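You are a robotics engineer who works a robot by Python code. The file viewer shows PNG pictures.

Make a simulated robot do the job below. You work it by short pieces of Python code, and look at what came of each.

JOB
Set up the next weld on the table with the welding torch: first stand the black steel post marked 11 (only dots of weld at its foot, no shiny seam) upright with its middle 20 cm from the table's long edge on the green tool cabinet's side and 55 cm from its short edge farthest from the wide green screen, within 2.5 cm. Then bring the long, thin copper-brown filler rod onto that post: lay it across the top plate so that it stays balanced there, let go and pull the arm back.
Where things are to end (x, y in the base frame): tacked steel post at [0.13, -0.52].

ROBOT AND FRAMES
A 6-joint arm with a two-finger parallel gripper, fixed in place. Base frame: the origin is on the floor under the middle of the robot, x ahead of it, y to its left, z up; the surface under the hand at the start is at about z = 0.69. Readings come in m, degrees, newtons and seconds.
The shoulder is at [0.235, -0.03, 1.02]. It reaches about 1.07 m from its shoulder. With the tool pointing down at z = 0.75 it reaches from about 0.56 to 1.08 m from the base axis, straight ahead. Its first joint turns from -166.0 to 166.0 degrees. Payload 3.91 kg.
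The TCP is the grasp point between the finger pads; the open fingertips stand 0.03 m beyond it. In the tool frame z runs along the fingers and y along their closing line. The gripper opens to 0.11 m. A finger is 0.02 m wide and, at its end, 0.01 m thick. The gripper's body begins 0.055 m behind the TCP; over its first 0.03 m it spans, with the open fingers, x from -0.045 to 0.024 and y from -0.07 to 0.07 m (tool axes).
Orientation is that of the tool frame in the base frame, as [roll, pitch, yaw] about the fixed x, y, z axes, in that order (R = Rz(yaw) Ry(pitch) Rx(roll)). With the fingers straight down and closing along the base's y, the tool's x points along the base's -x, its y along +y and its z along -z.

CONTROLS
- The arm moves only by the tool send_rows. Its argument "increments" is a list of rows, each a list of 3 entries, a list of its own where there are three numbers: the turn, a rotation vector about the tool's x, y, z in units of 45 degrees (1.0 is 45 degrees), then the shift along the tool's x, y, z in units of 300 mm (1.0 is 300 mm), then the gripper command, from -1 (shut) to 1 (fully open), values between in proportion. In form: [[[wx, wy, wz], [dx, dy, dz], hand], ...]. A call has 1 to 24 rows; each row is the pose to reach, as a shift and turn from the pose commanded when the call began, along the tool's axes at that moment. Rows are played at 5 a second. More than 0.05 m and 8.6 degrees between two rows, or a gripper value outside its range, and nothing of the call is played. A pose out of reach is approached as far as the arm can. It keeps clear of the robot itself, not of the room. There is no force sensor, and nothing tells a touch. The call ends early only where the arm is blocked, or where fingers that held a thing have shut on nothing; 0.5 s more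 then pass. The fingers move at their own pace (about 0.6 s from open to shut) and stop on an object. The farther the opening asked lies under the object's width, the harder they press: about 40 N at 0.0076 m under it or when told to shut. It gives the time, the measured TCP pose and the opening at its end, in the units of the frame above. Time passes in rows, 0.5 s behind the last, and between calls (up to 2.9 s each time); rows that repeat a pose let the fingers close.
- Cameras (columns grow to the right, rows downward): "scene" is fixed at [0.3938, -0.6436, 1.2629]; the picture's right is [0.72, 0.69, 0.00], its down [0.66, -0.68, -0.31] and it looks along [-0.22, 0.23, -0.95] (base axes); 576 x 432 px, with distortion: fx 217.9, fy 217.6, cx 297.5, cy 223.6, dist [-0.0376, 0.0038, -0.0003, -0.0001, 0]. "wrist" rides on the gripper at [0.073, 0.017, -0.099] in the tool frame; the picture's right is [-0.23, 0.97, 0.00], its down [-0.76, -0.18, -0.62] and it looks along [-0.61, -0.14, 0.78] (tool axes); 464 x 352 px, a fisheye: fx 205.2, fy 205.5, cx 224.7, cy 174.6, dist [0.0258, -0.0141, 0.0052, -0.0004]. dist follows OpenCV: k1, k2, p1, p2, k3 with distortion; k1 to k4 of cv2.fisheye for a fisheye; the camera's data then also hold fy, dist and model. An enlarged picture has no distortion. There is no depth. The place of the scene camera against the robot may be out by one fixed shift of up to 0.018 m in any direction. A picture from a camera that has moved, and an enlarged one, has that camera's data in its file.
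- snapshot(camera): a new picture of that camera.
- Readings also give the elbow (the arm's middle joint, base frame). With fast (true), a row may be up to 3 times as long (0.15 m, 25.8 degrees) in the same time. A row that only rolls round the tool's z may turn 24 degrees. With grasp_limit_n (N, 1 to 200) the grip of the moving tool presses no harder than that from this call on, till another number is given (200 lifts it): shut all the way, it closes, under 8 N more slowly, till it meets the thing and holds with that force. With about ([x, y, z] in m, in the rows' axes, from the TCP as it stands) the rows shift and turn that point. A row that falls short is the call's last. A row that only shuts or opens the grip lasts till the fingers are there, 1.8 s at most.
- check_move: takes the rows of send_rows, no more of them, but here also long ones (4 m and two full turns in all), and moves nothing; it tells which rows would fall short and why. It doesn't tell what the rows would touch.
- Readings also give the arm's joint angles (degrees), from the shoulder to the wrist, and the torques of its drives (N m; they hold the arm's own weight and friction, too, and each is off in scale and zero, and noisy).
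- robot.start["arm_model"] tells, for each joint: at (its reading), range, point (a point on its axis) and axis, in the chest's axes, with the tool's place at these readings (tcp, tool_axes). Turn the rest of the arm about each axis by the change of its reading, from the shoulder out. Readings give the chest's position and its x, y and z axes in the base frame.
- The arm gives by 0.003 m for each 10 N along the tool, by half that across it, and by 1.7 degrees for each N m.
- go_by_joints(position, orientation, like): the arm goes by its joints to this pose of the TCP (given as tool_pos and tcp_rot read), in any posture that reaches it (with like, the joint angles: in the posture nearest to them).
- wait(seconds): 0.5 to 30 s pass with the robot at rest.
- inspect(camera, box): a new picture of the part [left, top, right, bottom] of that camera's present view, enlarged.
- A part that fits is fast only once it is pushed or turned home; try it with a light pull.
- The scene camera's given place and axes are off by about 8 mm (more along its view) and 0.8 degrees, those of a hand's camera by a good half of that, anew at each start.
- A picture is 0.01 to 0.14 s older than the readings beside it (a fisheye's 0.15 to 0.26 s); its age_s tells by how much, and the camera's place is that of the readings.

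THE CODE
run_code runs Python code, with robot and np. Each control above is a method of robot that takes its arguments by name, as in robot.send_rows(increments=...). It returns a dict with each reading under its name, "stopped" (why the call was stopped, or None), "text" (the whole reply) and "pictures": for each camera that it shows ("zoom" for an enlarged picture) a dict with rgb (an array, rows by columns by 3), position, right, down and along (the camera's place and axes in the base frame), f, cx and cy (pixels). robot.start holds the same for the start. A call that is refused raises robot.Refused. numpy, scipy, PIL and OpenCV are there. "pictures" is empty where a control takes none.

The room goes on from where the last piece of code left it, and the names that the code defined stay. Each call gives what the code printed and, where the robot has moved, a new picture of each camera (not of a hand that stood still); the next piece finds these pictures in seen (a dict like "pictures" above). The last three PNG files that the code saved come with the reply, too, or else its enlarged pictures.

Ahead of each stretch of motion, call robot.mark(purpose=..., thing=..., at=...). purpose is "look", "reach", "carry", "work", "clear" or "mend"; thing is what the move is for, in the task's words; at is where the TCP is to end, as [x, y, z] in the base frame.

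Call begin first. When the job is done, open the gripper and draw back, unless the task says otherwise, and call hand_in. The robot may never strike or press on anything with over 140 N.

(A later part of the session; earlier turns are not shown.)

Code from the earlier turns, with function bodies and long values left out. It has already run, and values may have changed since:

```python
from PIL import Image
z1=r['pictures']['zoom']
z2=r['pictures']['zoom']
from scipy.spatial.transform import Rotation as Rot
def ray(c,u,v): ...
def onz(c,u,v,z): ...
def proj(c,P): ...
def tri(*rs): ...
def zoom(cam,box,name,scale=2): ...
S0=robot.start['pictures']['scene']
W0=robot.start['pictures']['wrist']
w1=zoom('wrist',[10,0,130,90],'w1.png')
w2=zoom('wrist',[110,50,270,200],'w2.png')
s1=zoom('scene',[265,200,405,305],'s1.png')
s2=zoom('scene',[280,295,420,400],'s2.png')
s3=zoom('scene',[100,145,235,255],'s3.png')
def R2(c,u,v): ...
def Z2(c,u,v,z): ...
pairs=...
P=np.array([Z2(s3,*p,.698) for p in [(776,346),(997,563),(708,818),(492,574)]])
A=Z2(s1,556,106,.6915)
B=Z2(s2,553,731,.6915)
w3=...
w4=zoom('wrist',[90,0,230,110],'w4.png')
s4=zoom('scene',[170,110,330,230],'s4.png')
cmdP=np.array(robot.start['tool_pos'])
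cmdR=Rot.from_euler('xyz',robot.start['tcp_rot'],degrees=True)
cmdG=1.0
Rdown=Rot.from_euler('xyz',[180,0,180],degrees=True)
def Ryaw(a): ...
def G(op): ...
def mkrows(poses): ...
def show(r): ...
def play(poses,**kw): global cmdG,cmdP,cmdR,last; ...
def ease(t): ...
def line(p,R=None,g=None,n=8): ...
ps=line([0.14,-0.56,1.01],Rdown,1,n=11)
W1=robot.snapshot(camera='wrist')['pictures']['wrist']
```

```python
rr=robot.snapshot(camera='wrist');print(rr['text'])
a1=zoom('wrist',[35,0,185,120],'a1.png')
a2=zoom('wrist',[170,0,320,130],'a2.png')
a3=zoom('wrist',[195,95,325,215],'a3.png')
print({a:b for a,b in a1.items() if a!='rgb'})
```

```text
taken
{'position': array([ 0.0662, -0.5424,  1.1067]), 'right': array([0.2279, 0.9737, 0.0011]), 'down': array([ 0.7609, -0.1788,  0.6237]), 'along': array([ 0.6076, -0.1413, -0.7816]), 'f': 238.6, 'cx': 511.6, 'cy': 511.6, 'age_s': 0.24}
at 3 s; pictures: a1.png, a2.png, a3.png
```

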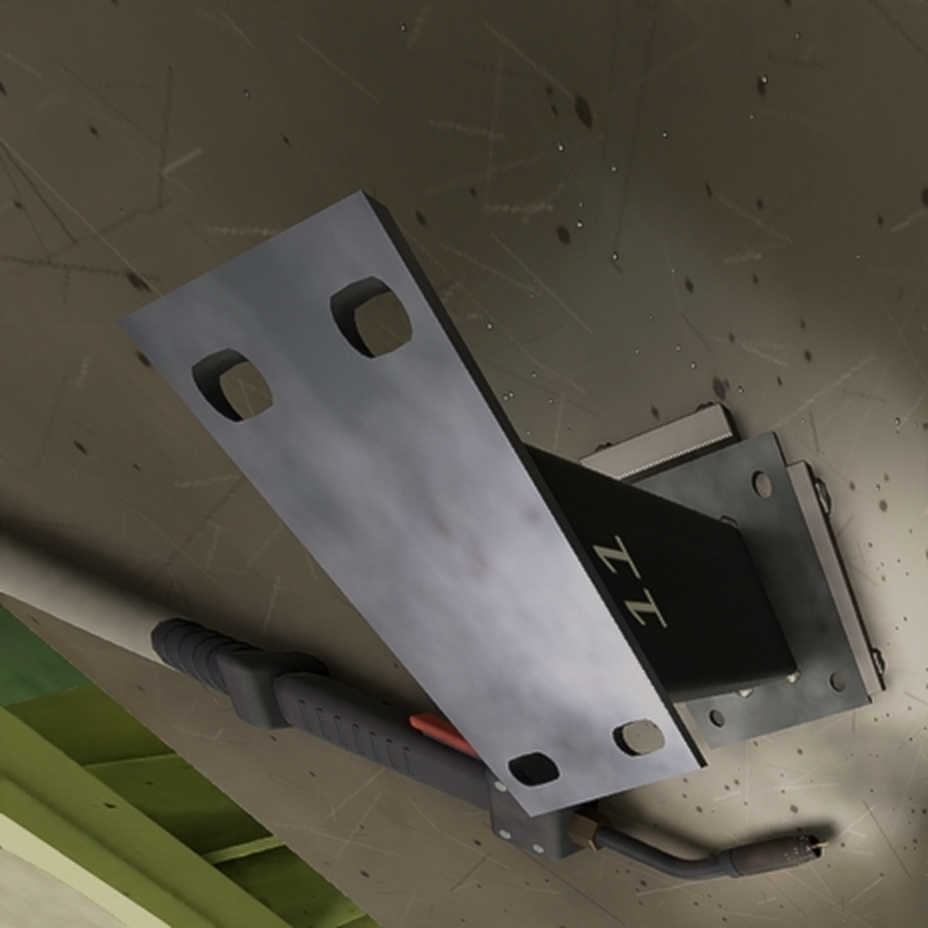

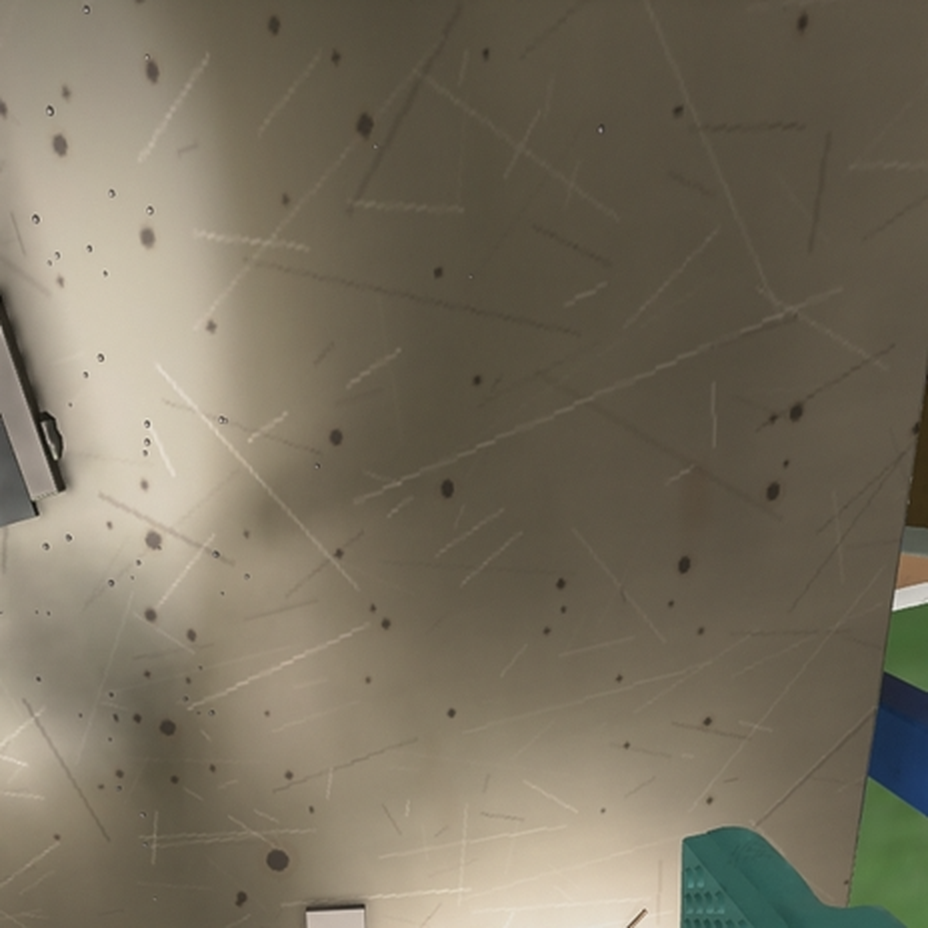

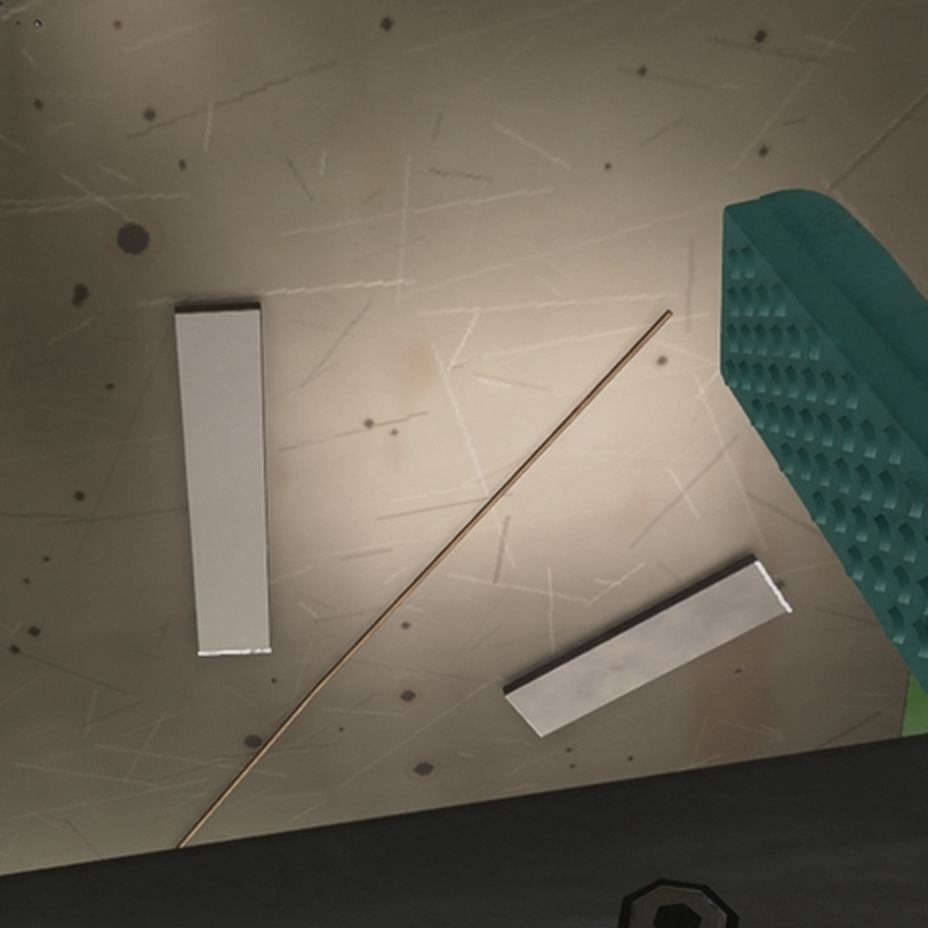

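```python
f1=zoom('scene',[160,85,280,175],'f1.png')
f2=zoom('wrist',[100,135,180,215],'f2.png')
f3=zoom('wrist',[285,105,365,185],'f3.png')
```

```text
at 3 s; pictures: f1.png, f2.png, f3.png
```

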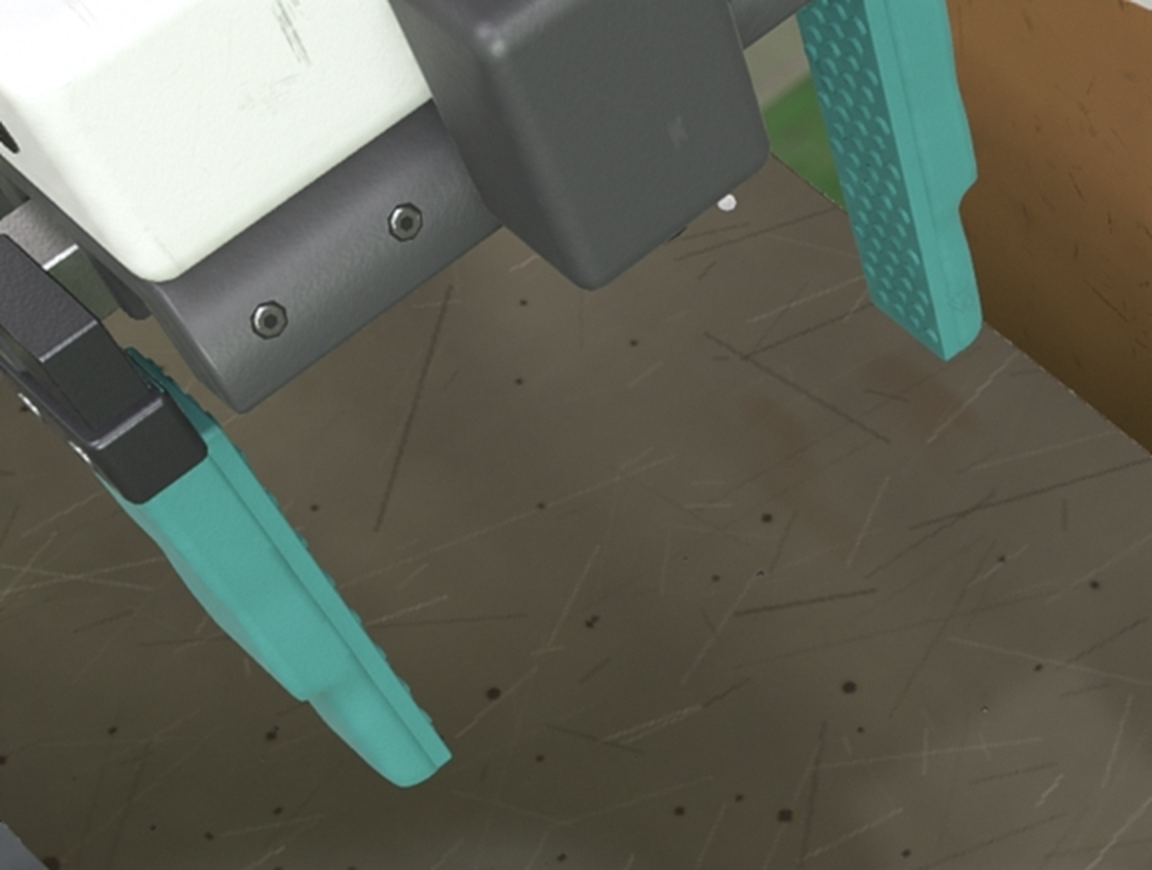

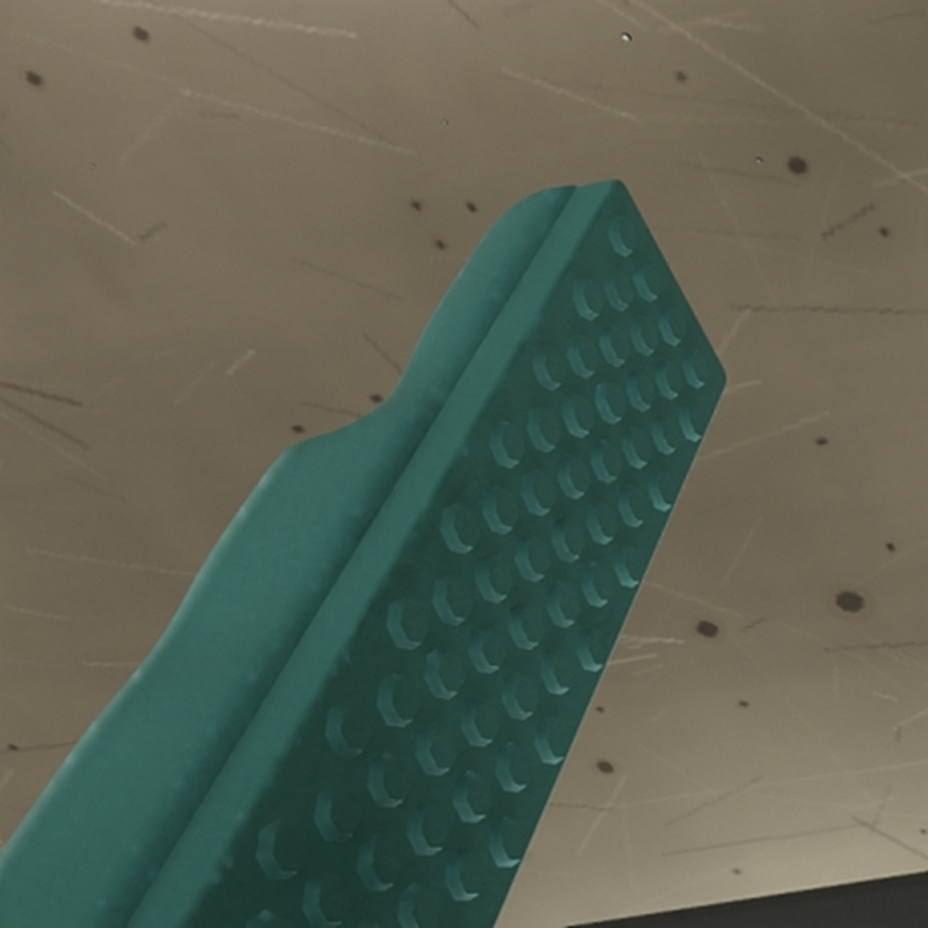

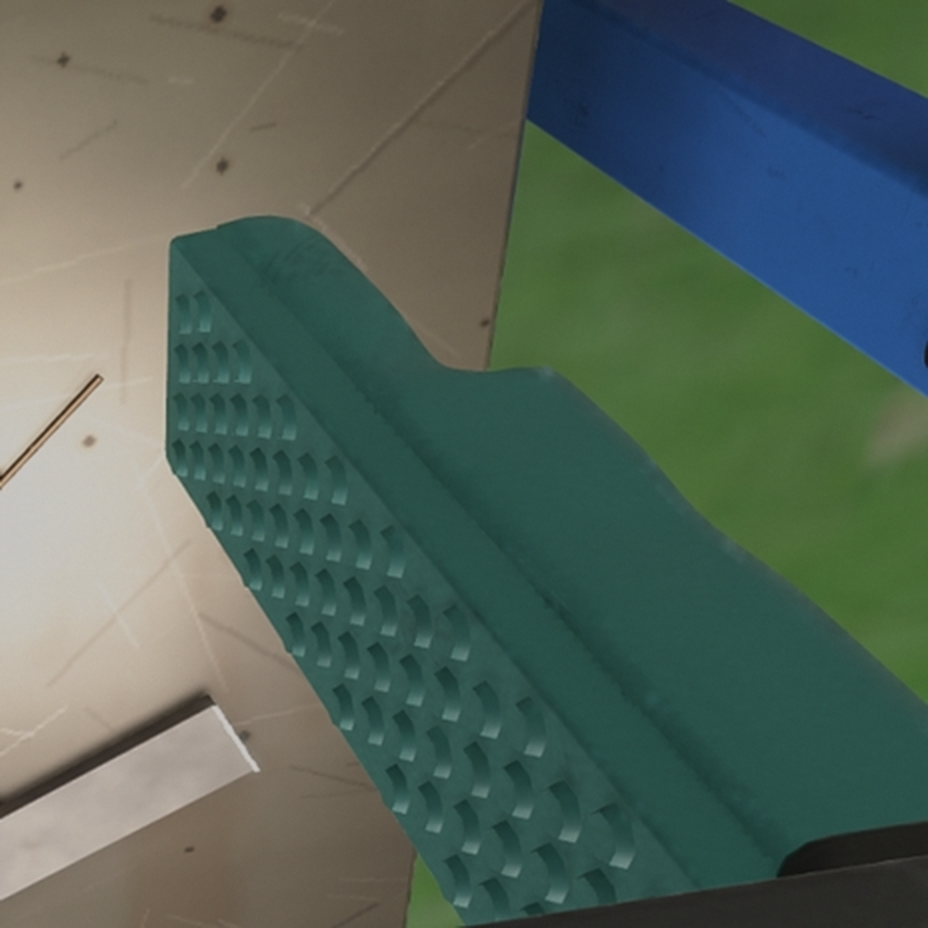

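```python
from scipy.optimize import least_squares
for z in (S0,z1,z2,s1,s2,s3,s4,f1): z['view']='S'
for z in (W0,w1,w2,w3,w4): z['view']=0
for z in (W1,a1,a2,a3,f2,f3): z['view']=1
def camM(c):
    M=np.stack([c['right'],c['down'],c['along']],1);U,_,V=np.linalg.svd(M);return U@V
# nominal hand-eye
R0=Rot.from_euler('xyz',robot.start['tcp_rot'],degrees=True).as_matrix()
R1=Rot.from_euler('xyz',last['tcp_rot'],degrees=True).as_matrix()
print(R0.T@(W0['position']-robot.start['tool_pos']),R1.T@(W1['position']-last['tool_pos']))
print(R0.T@camM(W0),R1.T@camM(W1))
HEp=(R0.T@(W0['position']-robot.start['tool_pos'])+R1.T@(W1['position']-last['tool_pos']))/2
HER=Rot.from_matrix([R0.T@camM(W0),R1.T@camM(W1)]).mean().as_matrix()
def toolof(c):
    R=camM(c)@HER.T; return c['position']-R@HEp,R
views={0:W0,1:W1}
obs={ # table points begin with T
'T1':[(s1,593,149),(w2,487,257),(a3,661,360),(w4,726,732)],
'T2':[(s1,765,152),(w2,595,333)],
'T3':[(s1,62,333),(w2,49,141),(a3,133,238),(a2,277,859)],
'T4':[(s1,711,675),(w2,395,570),(a3,407,695)],
'T5':[(s1,831,779),(w2,428,637),(a3,423,768)],
'T6':[(s2,465,95),(w2,291,611),(a3,252,741)],
'T7':[(s1,391,370),(w2,284,315),(a3,368,423)],
'T8':[(s4,700,562),(w4,362,178),(a2,447,488)],
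'T9':[(s4,592,584),(w4,233,115),(a2,335,437)],
'T10':[(s4,928,492),(w4,624,272),(a2,684,565)],
'T11':[(s4,951,419),(w4,683,181),(a2,772,491)],
'T12':[(s4,476,734),(w4,95,242),(a2,153,540)],
'T13':[(s4,517,437),(a2,364,124)],
'T14':[(s4,395,564),(a2,147,237),(w1,569,315)],
'T15':[(s4,822,701),(a2,451,712),(w4,454,453)],
'rodA':[(s1,556,106),(w2,477,210),(a3,670,312)],
'b1':[(s3,708,818),(w3,526,811),(a1,711,749)],
'b2':[(s3,997,563),(w3,752,716),(a1,868,703)],
'b3':[(s3,776,346),(w3,401,154),(a1,774,432)],
'h1':[(s3,717,751),(w3,512,747),(a1,717,718)],
'h2':[(s3,930,565),(w3,682,674),(a1,837,681)],
'h3':[(s3,766,400),(w3,421,265),(a1,762,484)],
't1':[(s3,367,60),(a1,361,190)],
't2':[(s3,663,360),(a1,701,766)],
't3':[(s3,376,590),(a1,529,817)],
't4':[(s3,86,261),(a1,120,321)],
}
# finger corners: (cam,u,v,view,sx,sy,halfopening)
fobs=[(f2,620,178,1,1,-1,.055),(f2,728,378,1,-1,-1,.055),(f3,170,240,1,1,1,.055),(f3,166,460,1,-1,1,.055),
(f1,946,361,1,-1,1,.055),(f1,872,301,1,1,1,.055),(f1,452,757,1,-1,-1,.055)]
def corr(c,X):
    d=dict(c);M=camM(c);p=np.array(c['position'],float)
    if c['view']=='S':
        p=p+X['S'][:3];M=Rot.from_rotvec(X['S'][3:]).as_matrix()@M
    else:
        p=p+M@X['W'][:3];M=M@Rot.from_rotvec(X['W'][3:]).as_matrix()
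        v=X.get(('V',c['view']))
        if v is not None: p=p+v[:3];M=Rot.from_rotvec(v[3:]).as_matrix()@M
    d['position']=p;d['right'],d['down'],d['along']=M.T;return d
def BA(extra=None):
    X0={'S':np.zeros(6),'W':np.zeros(6),'zt':np.array([.69]),'F':np.array([.01,0.0,.03])}
    for v in views: X0[('V',v)]=np.zeros(6)
    for k,o in obs.items():
        X0[k]=Z2(*o[0],.69)[:2] if k[0]=='T' else tri(*[R2(*a) for a in o])[0]
    keys=list(X0);sz=np.cumsum([0]+[len(X0[k]) for k in keys])
    def un(x): return {k:x[sz[i]:sz[i+1]] for i,k in enumerate(keys)}
    def res(x):
        X=un(x);r=[];cc={}
        def C(c):
            if id(c) not in cc: cc[id(c)]=corr(c,X)
            return cc[id(c)]
        for k,o in obs.items():
            P=np.r_[X[k],X['zt']] if k[0]=='T' else X[k]
            for c,u,v in o: r+=list((proj(C(c),P)[0]*2+.5-[u,v])/1.2)
        for c,u,v,vw,sx,sy,h in fobs:
            p,R=toolof(views[vw]);vv=X[('V',vw)];p=p+vv[:3];R=Rot.from_rotvec(vv[3:]).as_matrix()@R
            F=X['F'];r+=list((proj(C(c),p+R@[sx*F[0],sy*(h+F[1]),F[2]])[0]*2+.5-[u,v])/3)
        r+=list(X['S']/([.01]*3+[.01]*3))+list(X['W']/([.003]*3+[.006]*3))+list((X['F']-[.01,0,.03])/[.002,.0007,.001])+list((X['zt']-.69)/.005)
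        for v in views: r+=list(X[('V',v)]/([.0005]*3+[.001]*3))
        if extra: r+=list(extra(X))
        return np.array(r)
    sol=least_squares(res,np.concatenate([X0[k] for k in keys]),x_scale=0.001)
    sd=un(np.sqrt(np.diag(np.linalg.inv(sol.jac.T@sol.jac))))
    print('rms',np.sqrt(np.mean(sol.fun**2)),'max',abs(sol.fun).max())
    return un(sol.x),sd
X,sd=BA()
for k in X:
    if not(isinstance(k,str) and k[0]=='T'): print(k,X[k],sd[k])
T=np.array([X['t%d'%i] for i in (1,2,3,4)]);print(T.mean(0),np.linalg.norm(T-np.roll(T,1,0),axis=1),(X['b1']+X['b3'])/2)
for p in [(1388,832),(565,182),(1063,1295)]: print(onz(corr(S0,X),(p[0]-1)/3,(p[1]-1)/3,X['zt'][0]))
```

```text
[ 0.0737  0.018  -0.0988] [ 0.073   0.0158 -0.0984]
[[-0.2269 -0.7608 -0.608 ]
 [ 0.9739 -0.1764 -0.1427]
 [ 0.0013 -0.6245  0.781 ]] [[-0.2279 -0.762  -0.6062]
 [ 0.9737 -0.1777 -0.1427]
 [ 0.001  -0.6227  0.7824]]
rms 0.6566974158453371 max 2.5193548205140814
S [-0.0088 -0.0121  0.0043 -0.009  -0.0038 -0.0077] [0.0013 0.0011 0.0014 0.0022 0.0023 0.0021]
W [-0.0008  0.0021  0.0018 -0.0023  0.0039 -0.0005] [0.0004 0.0006 0.001  0.0017 0.0021 0.0016]
zt [0.6834] [0.0015]
F [0.0097 0.0008 0.0298] [0.0001 0.0003 0.0009]
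('V', 0) [-0.0004  0.0002 -0.0001 -0.0003  0.0008 -0.001 ] [0.0005 0.0005 0.0005 0.0009 0.0009 0.0008]
('V', 1) [ 0.0004 -0.0001  0.0001  0.0006 -0.0009  0.0006] [0.0005 0.0005 0.0005 0.0009 0.0009 0.0008]
rodA [ 0.3058 -0.4275  0.6851] [0.0008 0.0008 0.0016]
b1 [ 0.0789 -0.7904  0.6886] [0.001  0.0013 0.0019]
b2 [ 0.0788 -0.6587  0.6882] [0.0009 0.001  0.0018]
b3 [-0.0513 -0.6589  0.6897] [0.0012 0.0011 0.0018]
h1 [ 0.0621 -0.7732  0.6896] [0.0011 0.0013 0.0018]
h2 [ 0.0622 -0.6761  0.6896] [0.001  0.001  0.0018]
h3 [-0.0349 -0.676   0.6897] [0.0012 0.0011 0.0018]
t1 [-0.0508 -0.6813  0.8873] [0.0011 0.0009 0.0013]
t2 [ 0.079  -0.6807  0.8857] [0.0008 0.0008 0.0013]
t3 [ 0.0795 -0.7658  0.8868] [0.0009 0.0011 0.0014]
t4 [-0.0508 -0.7658  0.8869] [0.0012 0.0012 0.0013]
[ 0.0142 -0.7234  0.8867] [0.0845 0.1298 0.0851 0.1303] [ 0.0138 -0.7247  0.6892]
[ 0.6756 -0.328   0.6834]
[-0.5093 -0.3317  0.6834]
[ 0.6785 -0.7859  0.6834]
at 3 s; pictures: none, as the robot has not moved
```

```python
def sm(t,a,b): return ease(np.clip((t-a)/(b-a),0,1))
gp=np.array([0.0142,-0.7243,0.877])
p0=cmdP.copy();n=16;ps=[]
for i in range(1,n+1):
    t=i/n;p=p0+(gp-p0)*[sm(t,0,.62),sm(t,0,.62),sm(t,.2,1)];ps.append((p,Rdown,1.0))
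print(np.array([p[0] for p in ps]))
print(robot.check_move(increments=mkrows(ps))['text'])
robot.mark(purpose='reach',thing='tacked steel post marked 11',at=gp.tolist())
r=play(ps)
g1=zoom('scene',[70,110,230,255],'g1.png')
g2=zoom('wrist',[100,40,380,300],'g2.png')
```

```text
[[ 0.1369 -0.5641  1.01  ]
 [ 0.1278 -0.5759  1.01  ]
 [ 0.1137 -0.5944  1.01  ]
 [ 0.0959 -0.6176  1.0087]
 [ 0.0763 -0.6432  1.0036]
 [ 0.0568 -0.6687  0.9949]
 [ 0.0392 -0.6916  0.9831]
 [ 0.0255 -0.7096  0.9689]
 [ 0.0169 -0.7208  0.9533]
 [ 0.0142 -0.7243  0.937 ]
 [ 0.0142 -0.7243  0.9211]
 [ 0.0142 -0.7243  0.9066]
 [ 0.0142 -0.7243  0.8942]
 [ 0.0142 -0.7243  0.8849]
 [ 0.0142 -0.7243  0.879 ]
 [ 0.0142 -0.7243  0.877 ]]
every row is in reach
stopped None
time 6.1
tool_pos [0.0156, -0.7228, 0.8751]
tcp_rot [-180.0, 0.0, 180.0]
opening 0.1098
joint angles [107.6, 47.3, 0.0, 75.7, 0.0, 57.0, -107.7]
joint torques [-0.31, -35.8, -0.34, -10.63, -0.1, -0.02, -0.05]
at 6 s; pictures: scene, wrist, g1.png, g2.png
```

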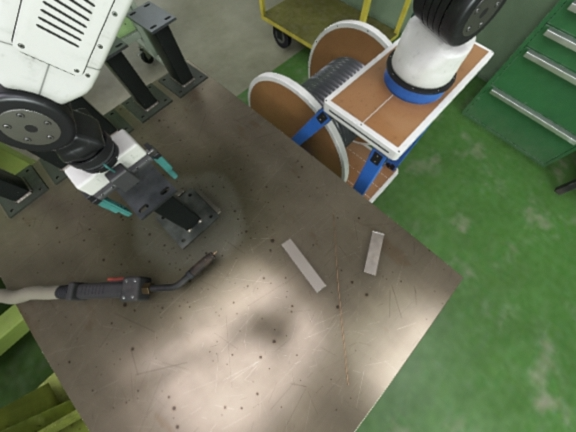

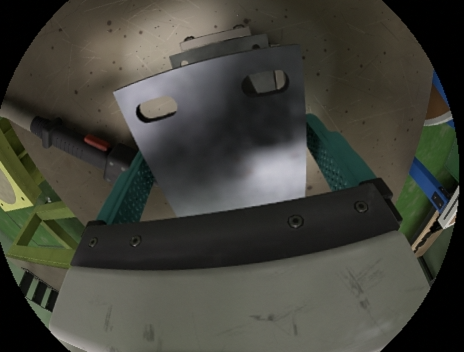

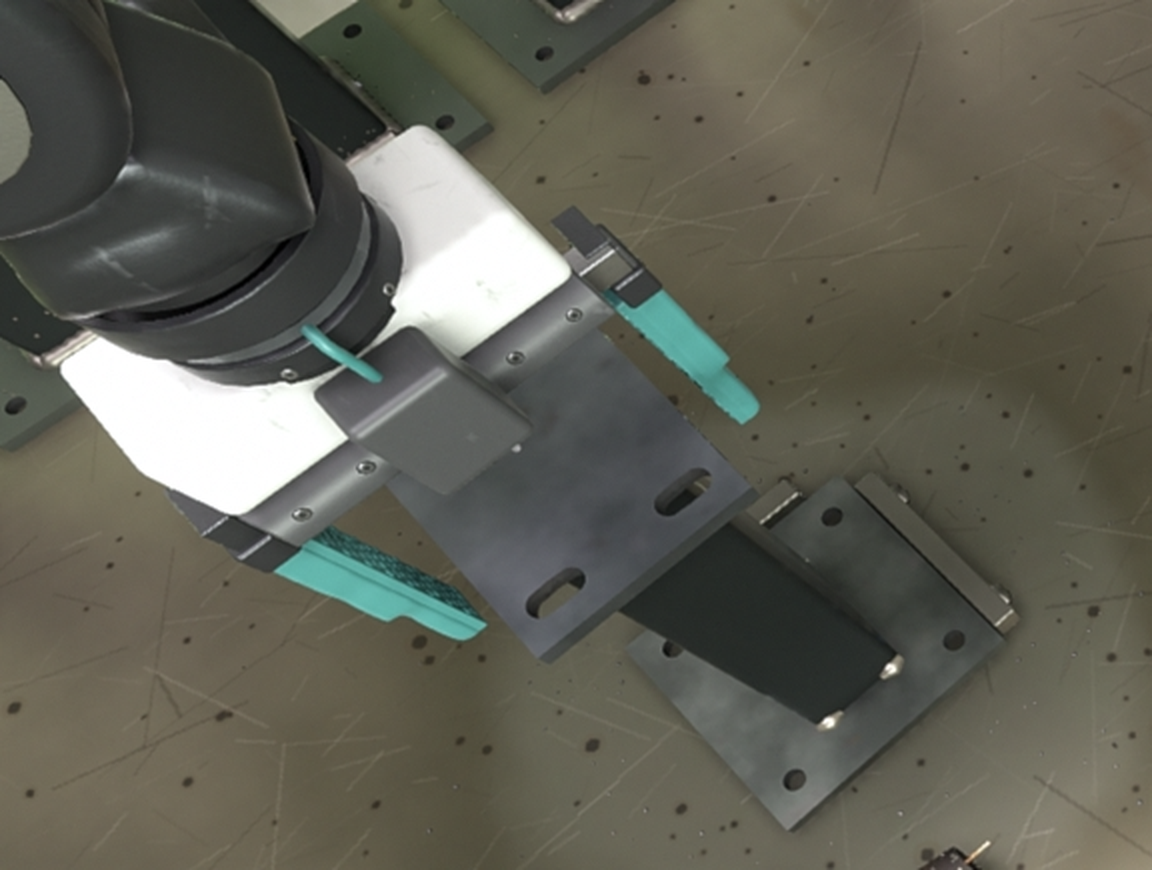

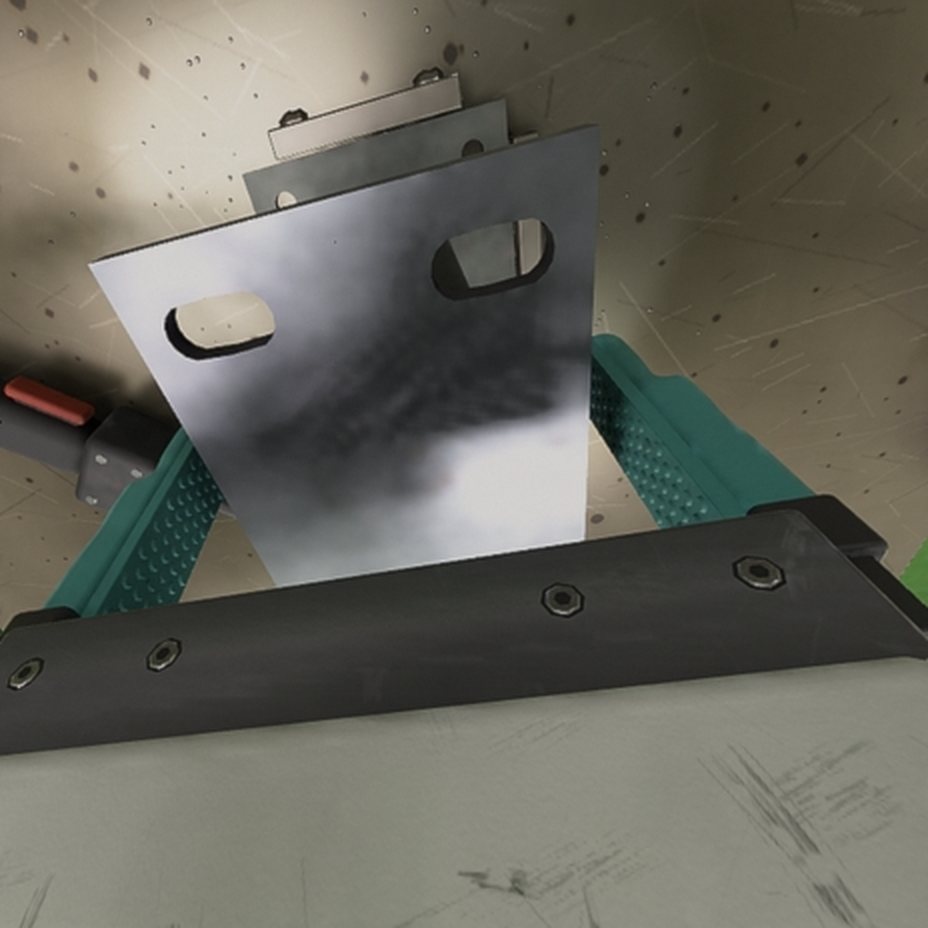

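```python
g1['view']='S';g2['view']=2;views[2]=g2
obs['t1'].append((g2,599,128));obs['t4'].append((g2,89,264));obs['b3'].append((g2,505,99))
obs['b4']=[(s3,492,574),(g2,243,175)]
fobs+=[(g1,746,424,2,-1,1,.055),(g1,488,625,2,-1,-1,.055)]
X,sd=BA()
def rep():
    for k in X:
        if not(isinstance(k,str) and k[0]=='T'): print(k,X[k],sd[k])
rep()
T=np.array([X['t%d'%i] for i in (1,2,3,4)]);print(T.mean(0),toolof(g2))
```

```text
rms 0.7273953565071192 max 2.7161792540846363
S [-0.0094 -0.0122  0.0017 -0.0038 -0.004  -0.0073] [0.0011 0.0009 0.0012 0.0018 0.0021 0.0018]
W [-0.0015  0.0018  0.0024 -0.0032  0.0073  0.0003] [0.0003 0.0006 0.0009 0.0016 0.0018 0.0013]
zt [0.686] [0.0012]
F [0.0096 0.0006 0.0298] [0.0001 0.0002 0.0009]
('V', 0) [-0.0006 -0.     -0.0001 -0.0006  0.0013 -0.0011] [0.0005 0.0005 0.0005 0.0009 0.0009 0.0008]
('V', 1) [ 0.0013  0.0005 -0.0004  0.002  -0.0018  0.0008] [0.0004 0.0004 0.0004 0.0008 0.0008 0.0008]
('V', 2) [-0.0007 -0.0005  0.0005 -0.0009  0.0003  0.    ] [0.0004 0.0004 0.0004 0.0009 0.001  0.001 ]
rodA [ 0.3059 -0.4262  0.688 ] [0.0007 0.0007 0.0014]
b1 [ 0.0813 -0.7864  0.6906] [0.0007 0.0008 0.0016]
b2 [ 0.0809 -0.6559  0.6904] [0.0007 0.0007 0.0015]
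b3 [-0.0477 -0.6558  0.6926] [0.0007 0.0006 0.0013]
h1 [ 0.0646 -0.7693  0.6916] [0.0007 0.0008 0.0016]
h2 [ 0.0645 -0.6731  0.6918] [0.0007 0.0007 0.0015]
h3 [-0.0317 -0.673   0.692 ] [0.0008 0.0007 0.0015]
t1 [-0.0479 -0.6795  0.8873] [0.0005 0.0005 0.0011]
t2 [ 0.0807 -0.6788  0.8855] [0.0006 0.0005 0.0012]
t3 [ 0.0813 -0.7632  0.8863] [0.0006 0.0006 0.0012]
t4 [-0.0479 -0.7631  0.8864] [0.0006 0.0006 0.0011]
b4 [-0.0471 -0.7847  0.694 ] [0.0008 0.0008 0.0015]
[ 0.0165 -0.7212  0.8864] (array([ 0.0147, -0.723 ,  0.8745]), array([[-1.    , -0.0012,  0.0012],
       [-0.0012,  1.    ,  0.0017],
       [-0.0012,  0.0017, -1.    ]]))
at 6 s; pictures: none, as the robot has not moved
```

```python
r=play([(cmdP,cmdR,-1.0)])
grip_read=np.array(r['tool_pos'])
assert 0.078<r['opening']<0.088
robot.mark(purpose='carry',thing='tacked steel post marked 11',at=[0.128,-0.523,0.877])
r=play(line(gp+[0.002,0,0.06],n=7))
g3=zoom('scene',[60,110,230,255],'g1.png')
g4=zoom('wrist',[100,40,380,300],'g2.png')
```

```text
stopped None
time 7.3
tool_pos [0.0154, -0.7228, 0.8749]
tcp_rot [-180.0, 0.0, -179.9]
opening 0.0842
joint angles [107.6, 47.3, 0.0, 75.8, 0.0, 56.9, -107.7]
joint torques [-0.44, -37.32, -0.41, -11.08, 0.61, -1.62, -0.41]
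stopped None
time 9.6
tool_pos [0.017, -0.7225, 0.9365]
tcp_rot [179.9, -0.1, 180.0]
opening 0.0839
joint angles [107.5, 43.4, 0.0, 74.2, -0.1, 62.5, -107.4]
joint torques [-0.18, -49.24, -0.41, -19.43, -0.02, 0.1, -0.09]
at 10 s; pictures: scene, wrist, g1.png, g2.png
```

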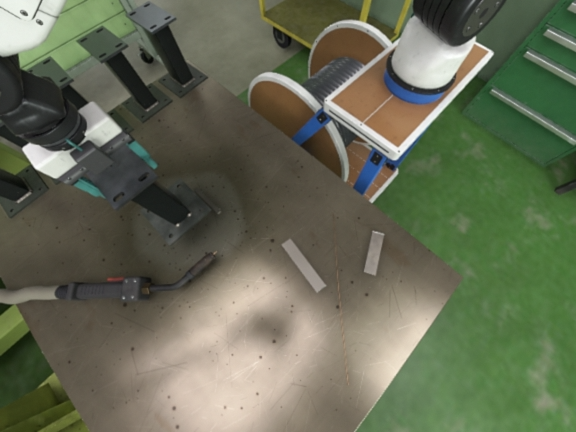

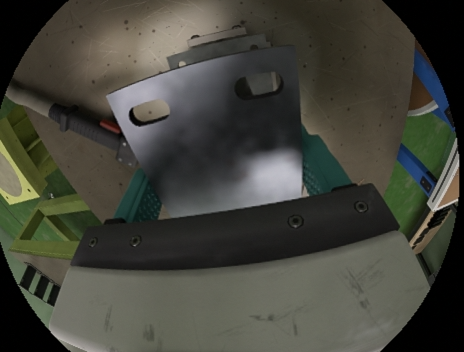

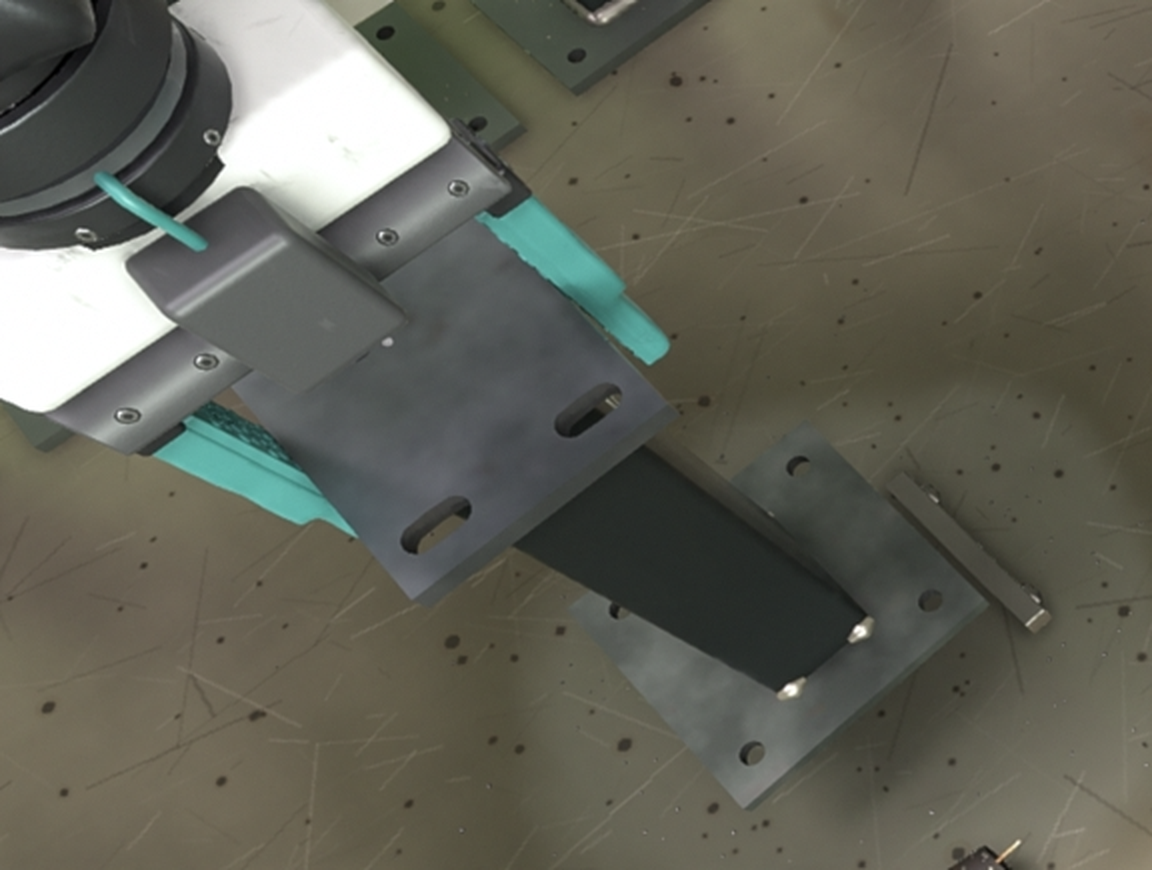

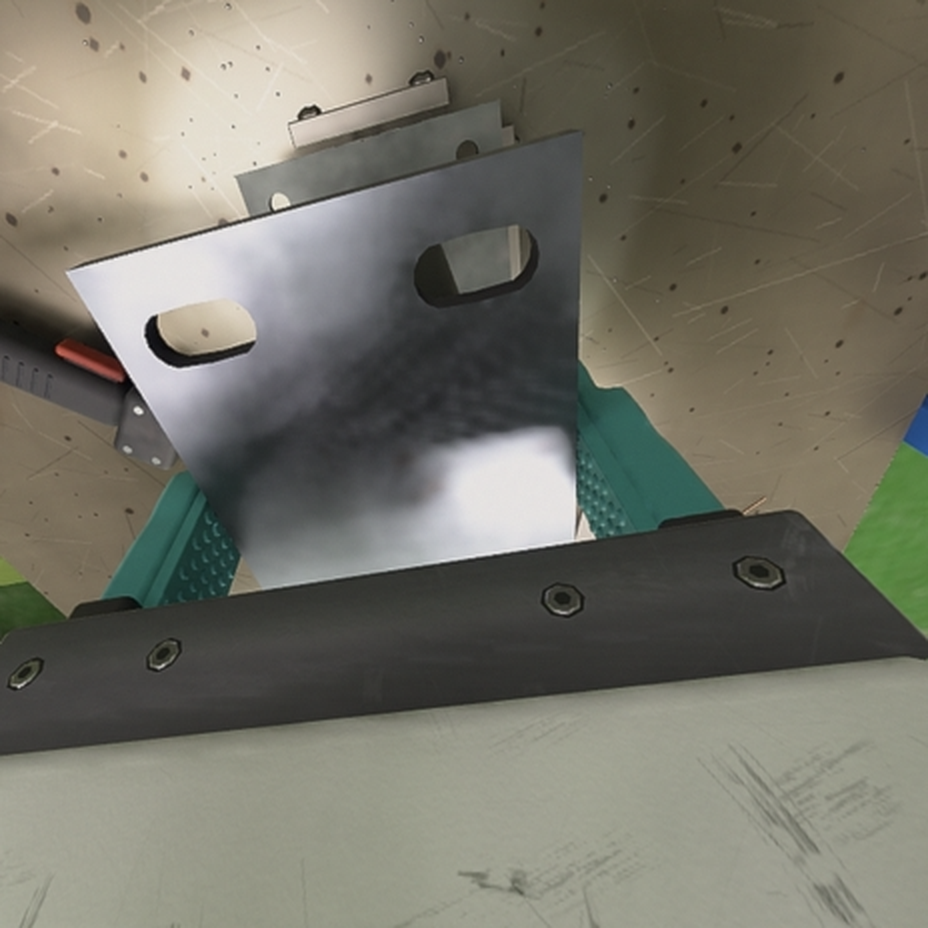

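```python
tp=np.array([0.128,-0.5235,0.8745])
p0=cmdP.copy();n=19;ps=[]
for i in range(1,n+1):
    t=i/n;p=p0+(tp-p0)*[sm(t,0,.66),sm(t,0,.66),sm(t,.46,1)];ps.append((p,Rdown,-1.0))
print(robot.check_move(increments=mkrows(ps))['text'])
robot.mark(purpose='carry',thing='tacked steel post marked 11',at=tp.tolist())
r=play(ps)
g5=zoom('scene',[160,90,320,230],'g1.png')
g6=zoom('wrist',[100,40,380,300],'g2.png')
```

```text
every row is in reach
stopped None
time 13.8
tool_pos [0.1279, -0.5217, 0.8764]
tcp_rot [-180.0, 0.0, 180.0]
opening 0.0839
joint angles [102.3, 23.5, 0.0, 119.1, 0.1, 37.3, -102.4]
joint torques [-0.17, -32.72, -0.43, -13.83, -0.12, 0.35, -0.14]
at 14 s; pictures: scene, wrist, g1.png, g2.png
```

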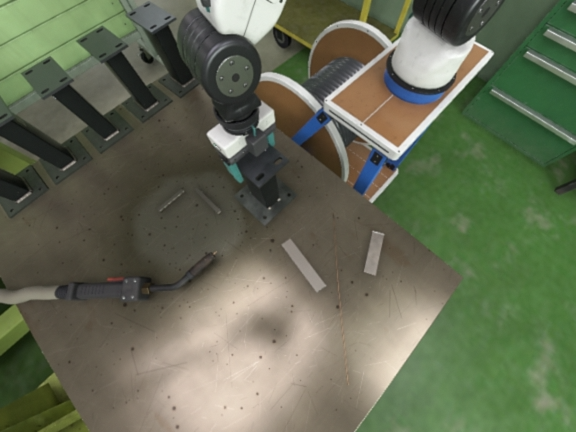

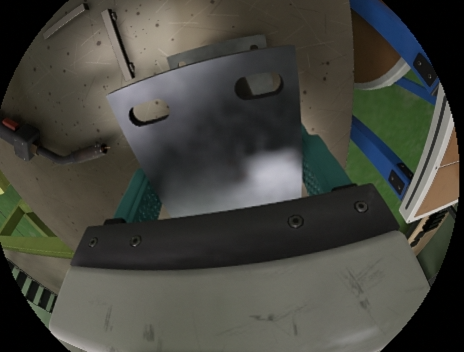

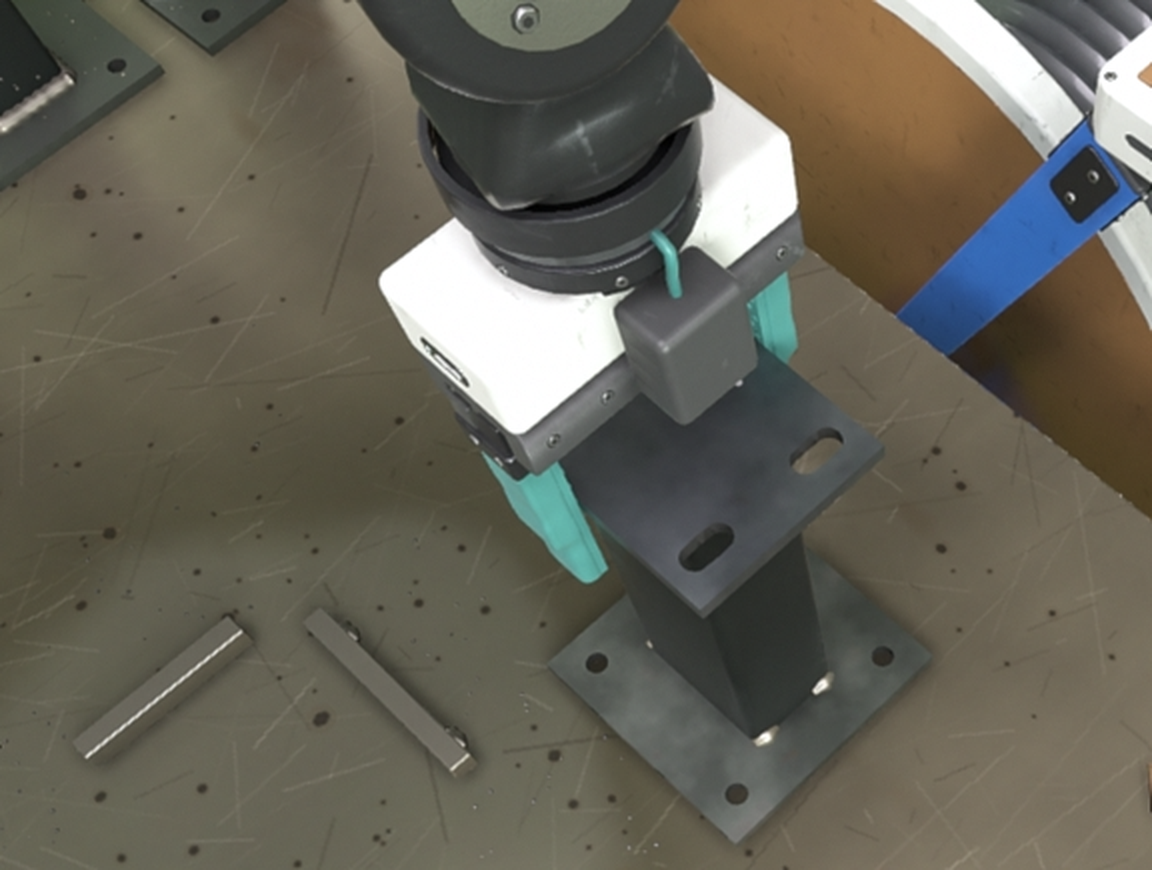

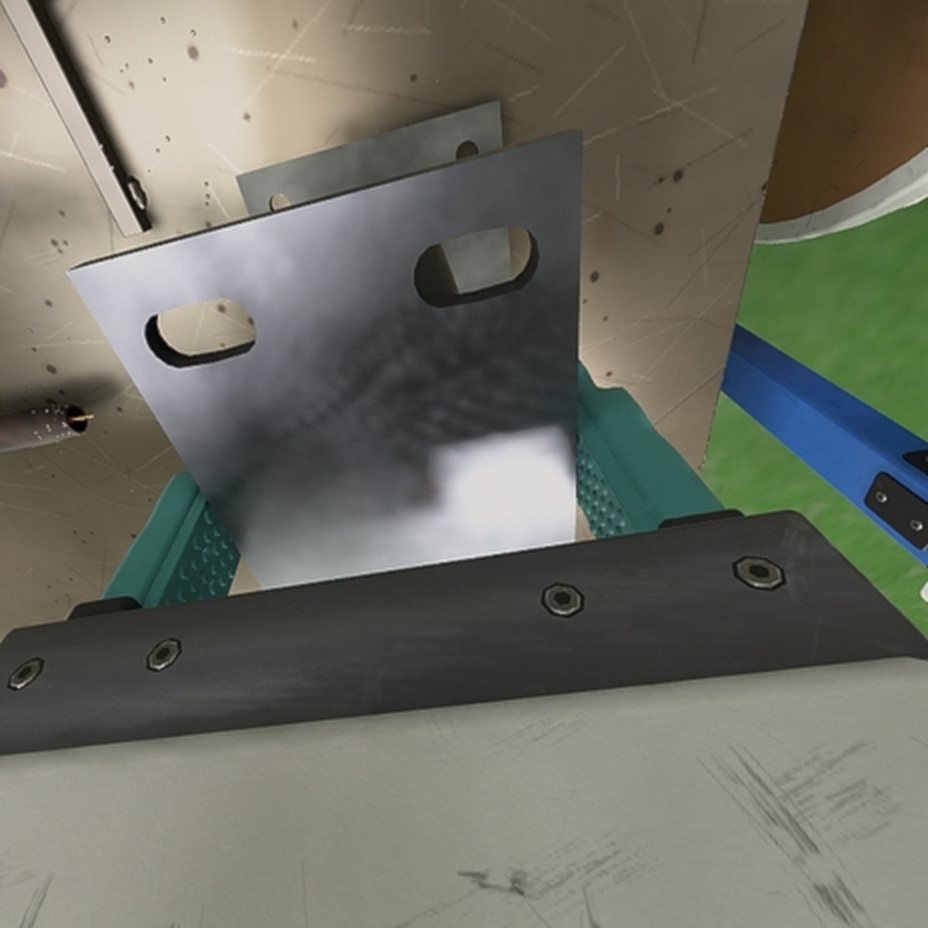

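```python
r=play(line(tp+[0,0,-0.003],n=2))
```

```text
stopped None
time 14.4
tool_pos [0.1275, -0.5224, 0.8757]
tcp_rot [-180.0, 0.0, 180.0]
opening 0.0839
joint angles [102.3, 23.5, 0.0, 119.2, 0.0, 37.3, -102.4]
joint torques [-0.1, -27.67, -0.34, -12.04, -0.45, 0.71, 0.17]
at 14 s; pictures: scene, wrist
```

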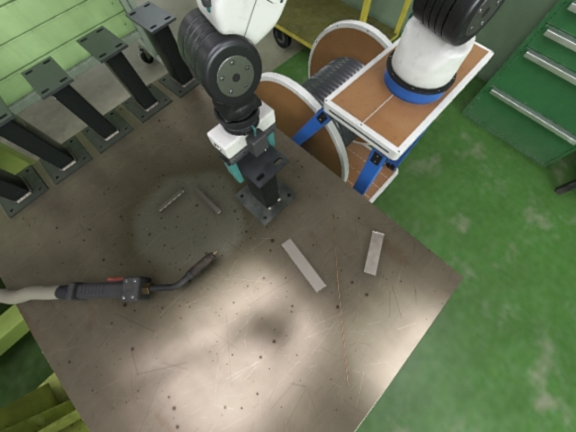

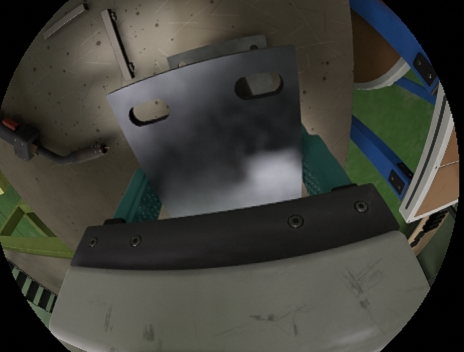

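```python
zt=X['zt'][0]
A=Z2(corr(s1,X),556,106,zt+.0015);B=Z2(corr(s2,X),553,731,zt+.0015);M=(A+B)/2
yaw=np.degrees(np.arctan2(*(B-A)[[1,0]]));print(A,B,M,np.linalg.norm(A-B),yaw)
robot.mark(purpose='clear',thing='tacked steel post marked 11',at=[0.128,-0.5235,0.94])
r=play([(cmdP,cmdR,1.0)])
assert r['opening']>0.1
hp=np.array([M[0],M[1],0.775])
p0=cmdP.copy();n=22;ps=[]
for i in range(1,n+1):
    t=i/n;s=sm(t,.17,.92)
    z=p0[2]+(0.945-p0[2])*sm(t,0,.28)+(hp[2]-0.945)*sm(t,.45,1)
    p=np.r_[p0[:2]+(hp-p0)[:2]*s,z];ps.append((p,Ryaw(yaw*sm(t,.3,.92)),1+(G(0.03)-1)*sm(t,.45,.8)))
print(np.array([np.r_[p[0],p[2]] for p in ps]))
print(robot.check_move(increments=mkrows(ps))['text'])
robot.mark(purpose='reach',thing='copper-brown filler rod',at=[float(M[0]),float(M[1]),0.716])
r=play(ps)
```

```text
[ 0.3058 -0.4262  0.6875] [ 0.6067 -0.722   0.6875] [ 0.4562 -0.5741  0.6875] 0.4219693146774516 -44.51674097897943
stopped None
time 15.6
tool_pos [0.1284, -0.5221, 0.8718]
tcp_rot [-180.0, 0.0, 180.0]
opening 0.1097
joint angles [102.3, 23.9, 0.0, 119.3, 0.0, 36.8, -102.3]
joint torques [-0.17, -23.55, -0.27, -8.0, -0.06, 0.05, -0.08]
[[ 0.128  -0.5235  0.8762  1.    ]
 [ 0.128  -0.5235  0.889   1.    ]
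 [ 0.128  -0.5235  0.9068  1.    ]
 [ 0.1282 -0.5235  0.9249  1.    ]
 [ 0.1327 -0.5242  0.9388  1.    ]
 [ 0.143  -0.5258  0.9449  1.    ]
 [ 0.1586 -0.5282  0.945   1.    ]
 [ 0.1791 -0.5314  0.945   1.    ]
 [ 0.2036 -0.5352  0.945   1.    ]
 [ 0.2314 -0.5394  0.945   0.9994]
 [ 0.2614 -0.5441  0.9416  0.928 ]
 [ 0.2924 -0.5488  0.9327  0.749 ]
 [ 0.3235 -0.5536  0.9189  0.4918]
 [ 0.3534 -0.5582  0.9012  0.1987]
 [ 0.3811 -0.5625  0.8808 -0.0823]
 [ 0.4056 -0.5663  0.8589 -0.305 ]
 [ 0.426  -0.5694  0.8371 -0.4329]
 [ 0.4415 -0.5718  0.8169 -0.4545]
 [ 0.4517 -0.5734  0.7995 -0.4545]
 [ 0.456  -0.5741  0.7862 -0.4545]
 [ 0.4562 -0.5741  0.7778 -0.4545]
 [ 0.4562 -0.5741  0.775  -0.4545]]
every row is in reach
stopped None
time 20.4
tool_pos [0.4574, -0.5732, 0.7729]
tcp_rot [-179.7, 0.1, 135.3]
opening 0.0307
joint angles [67.7, 41.3, 0.0, 105.4, -0.2, 33.1, -22.8]
joint torques [-0.49, -30.35, -0.33, -7.36, 0.01, -0.02, -0.07]
at 20 s; pictures: scene, wrist
```

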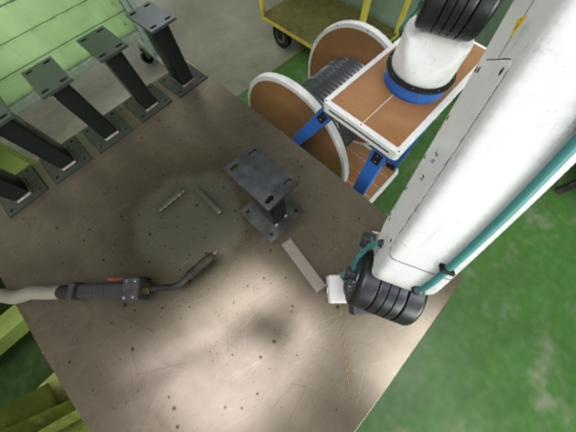

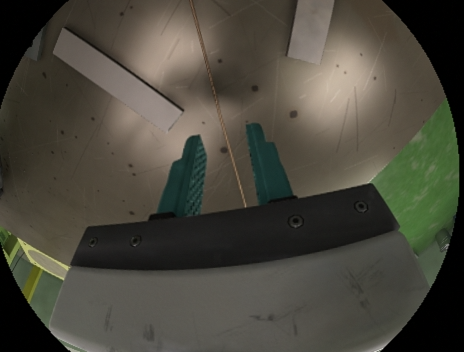

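```python
g7=zoom('scene',[160,90,320,230],'g1.png')
g8=zoom('scene',[200,140,340,250],'g2.png')
h1=zoom('wrist',[150,30,330,210],'h1.png')
```

```text
at 20 s; pictures: g1.png, g2.png, h1.png
```

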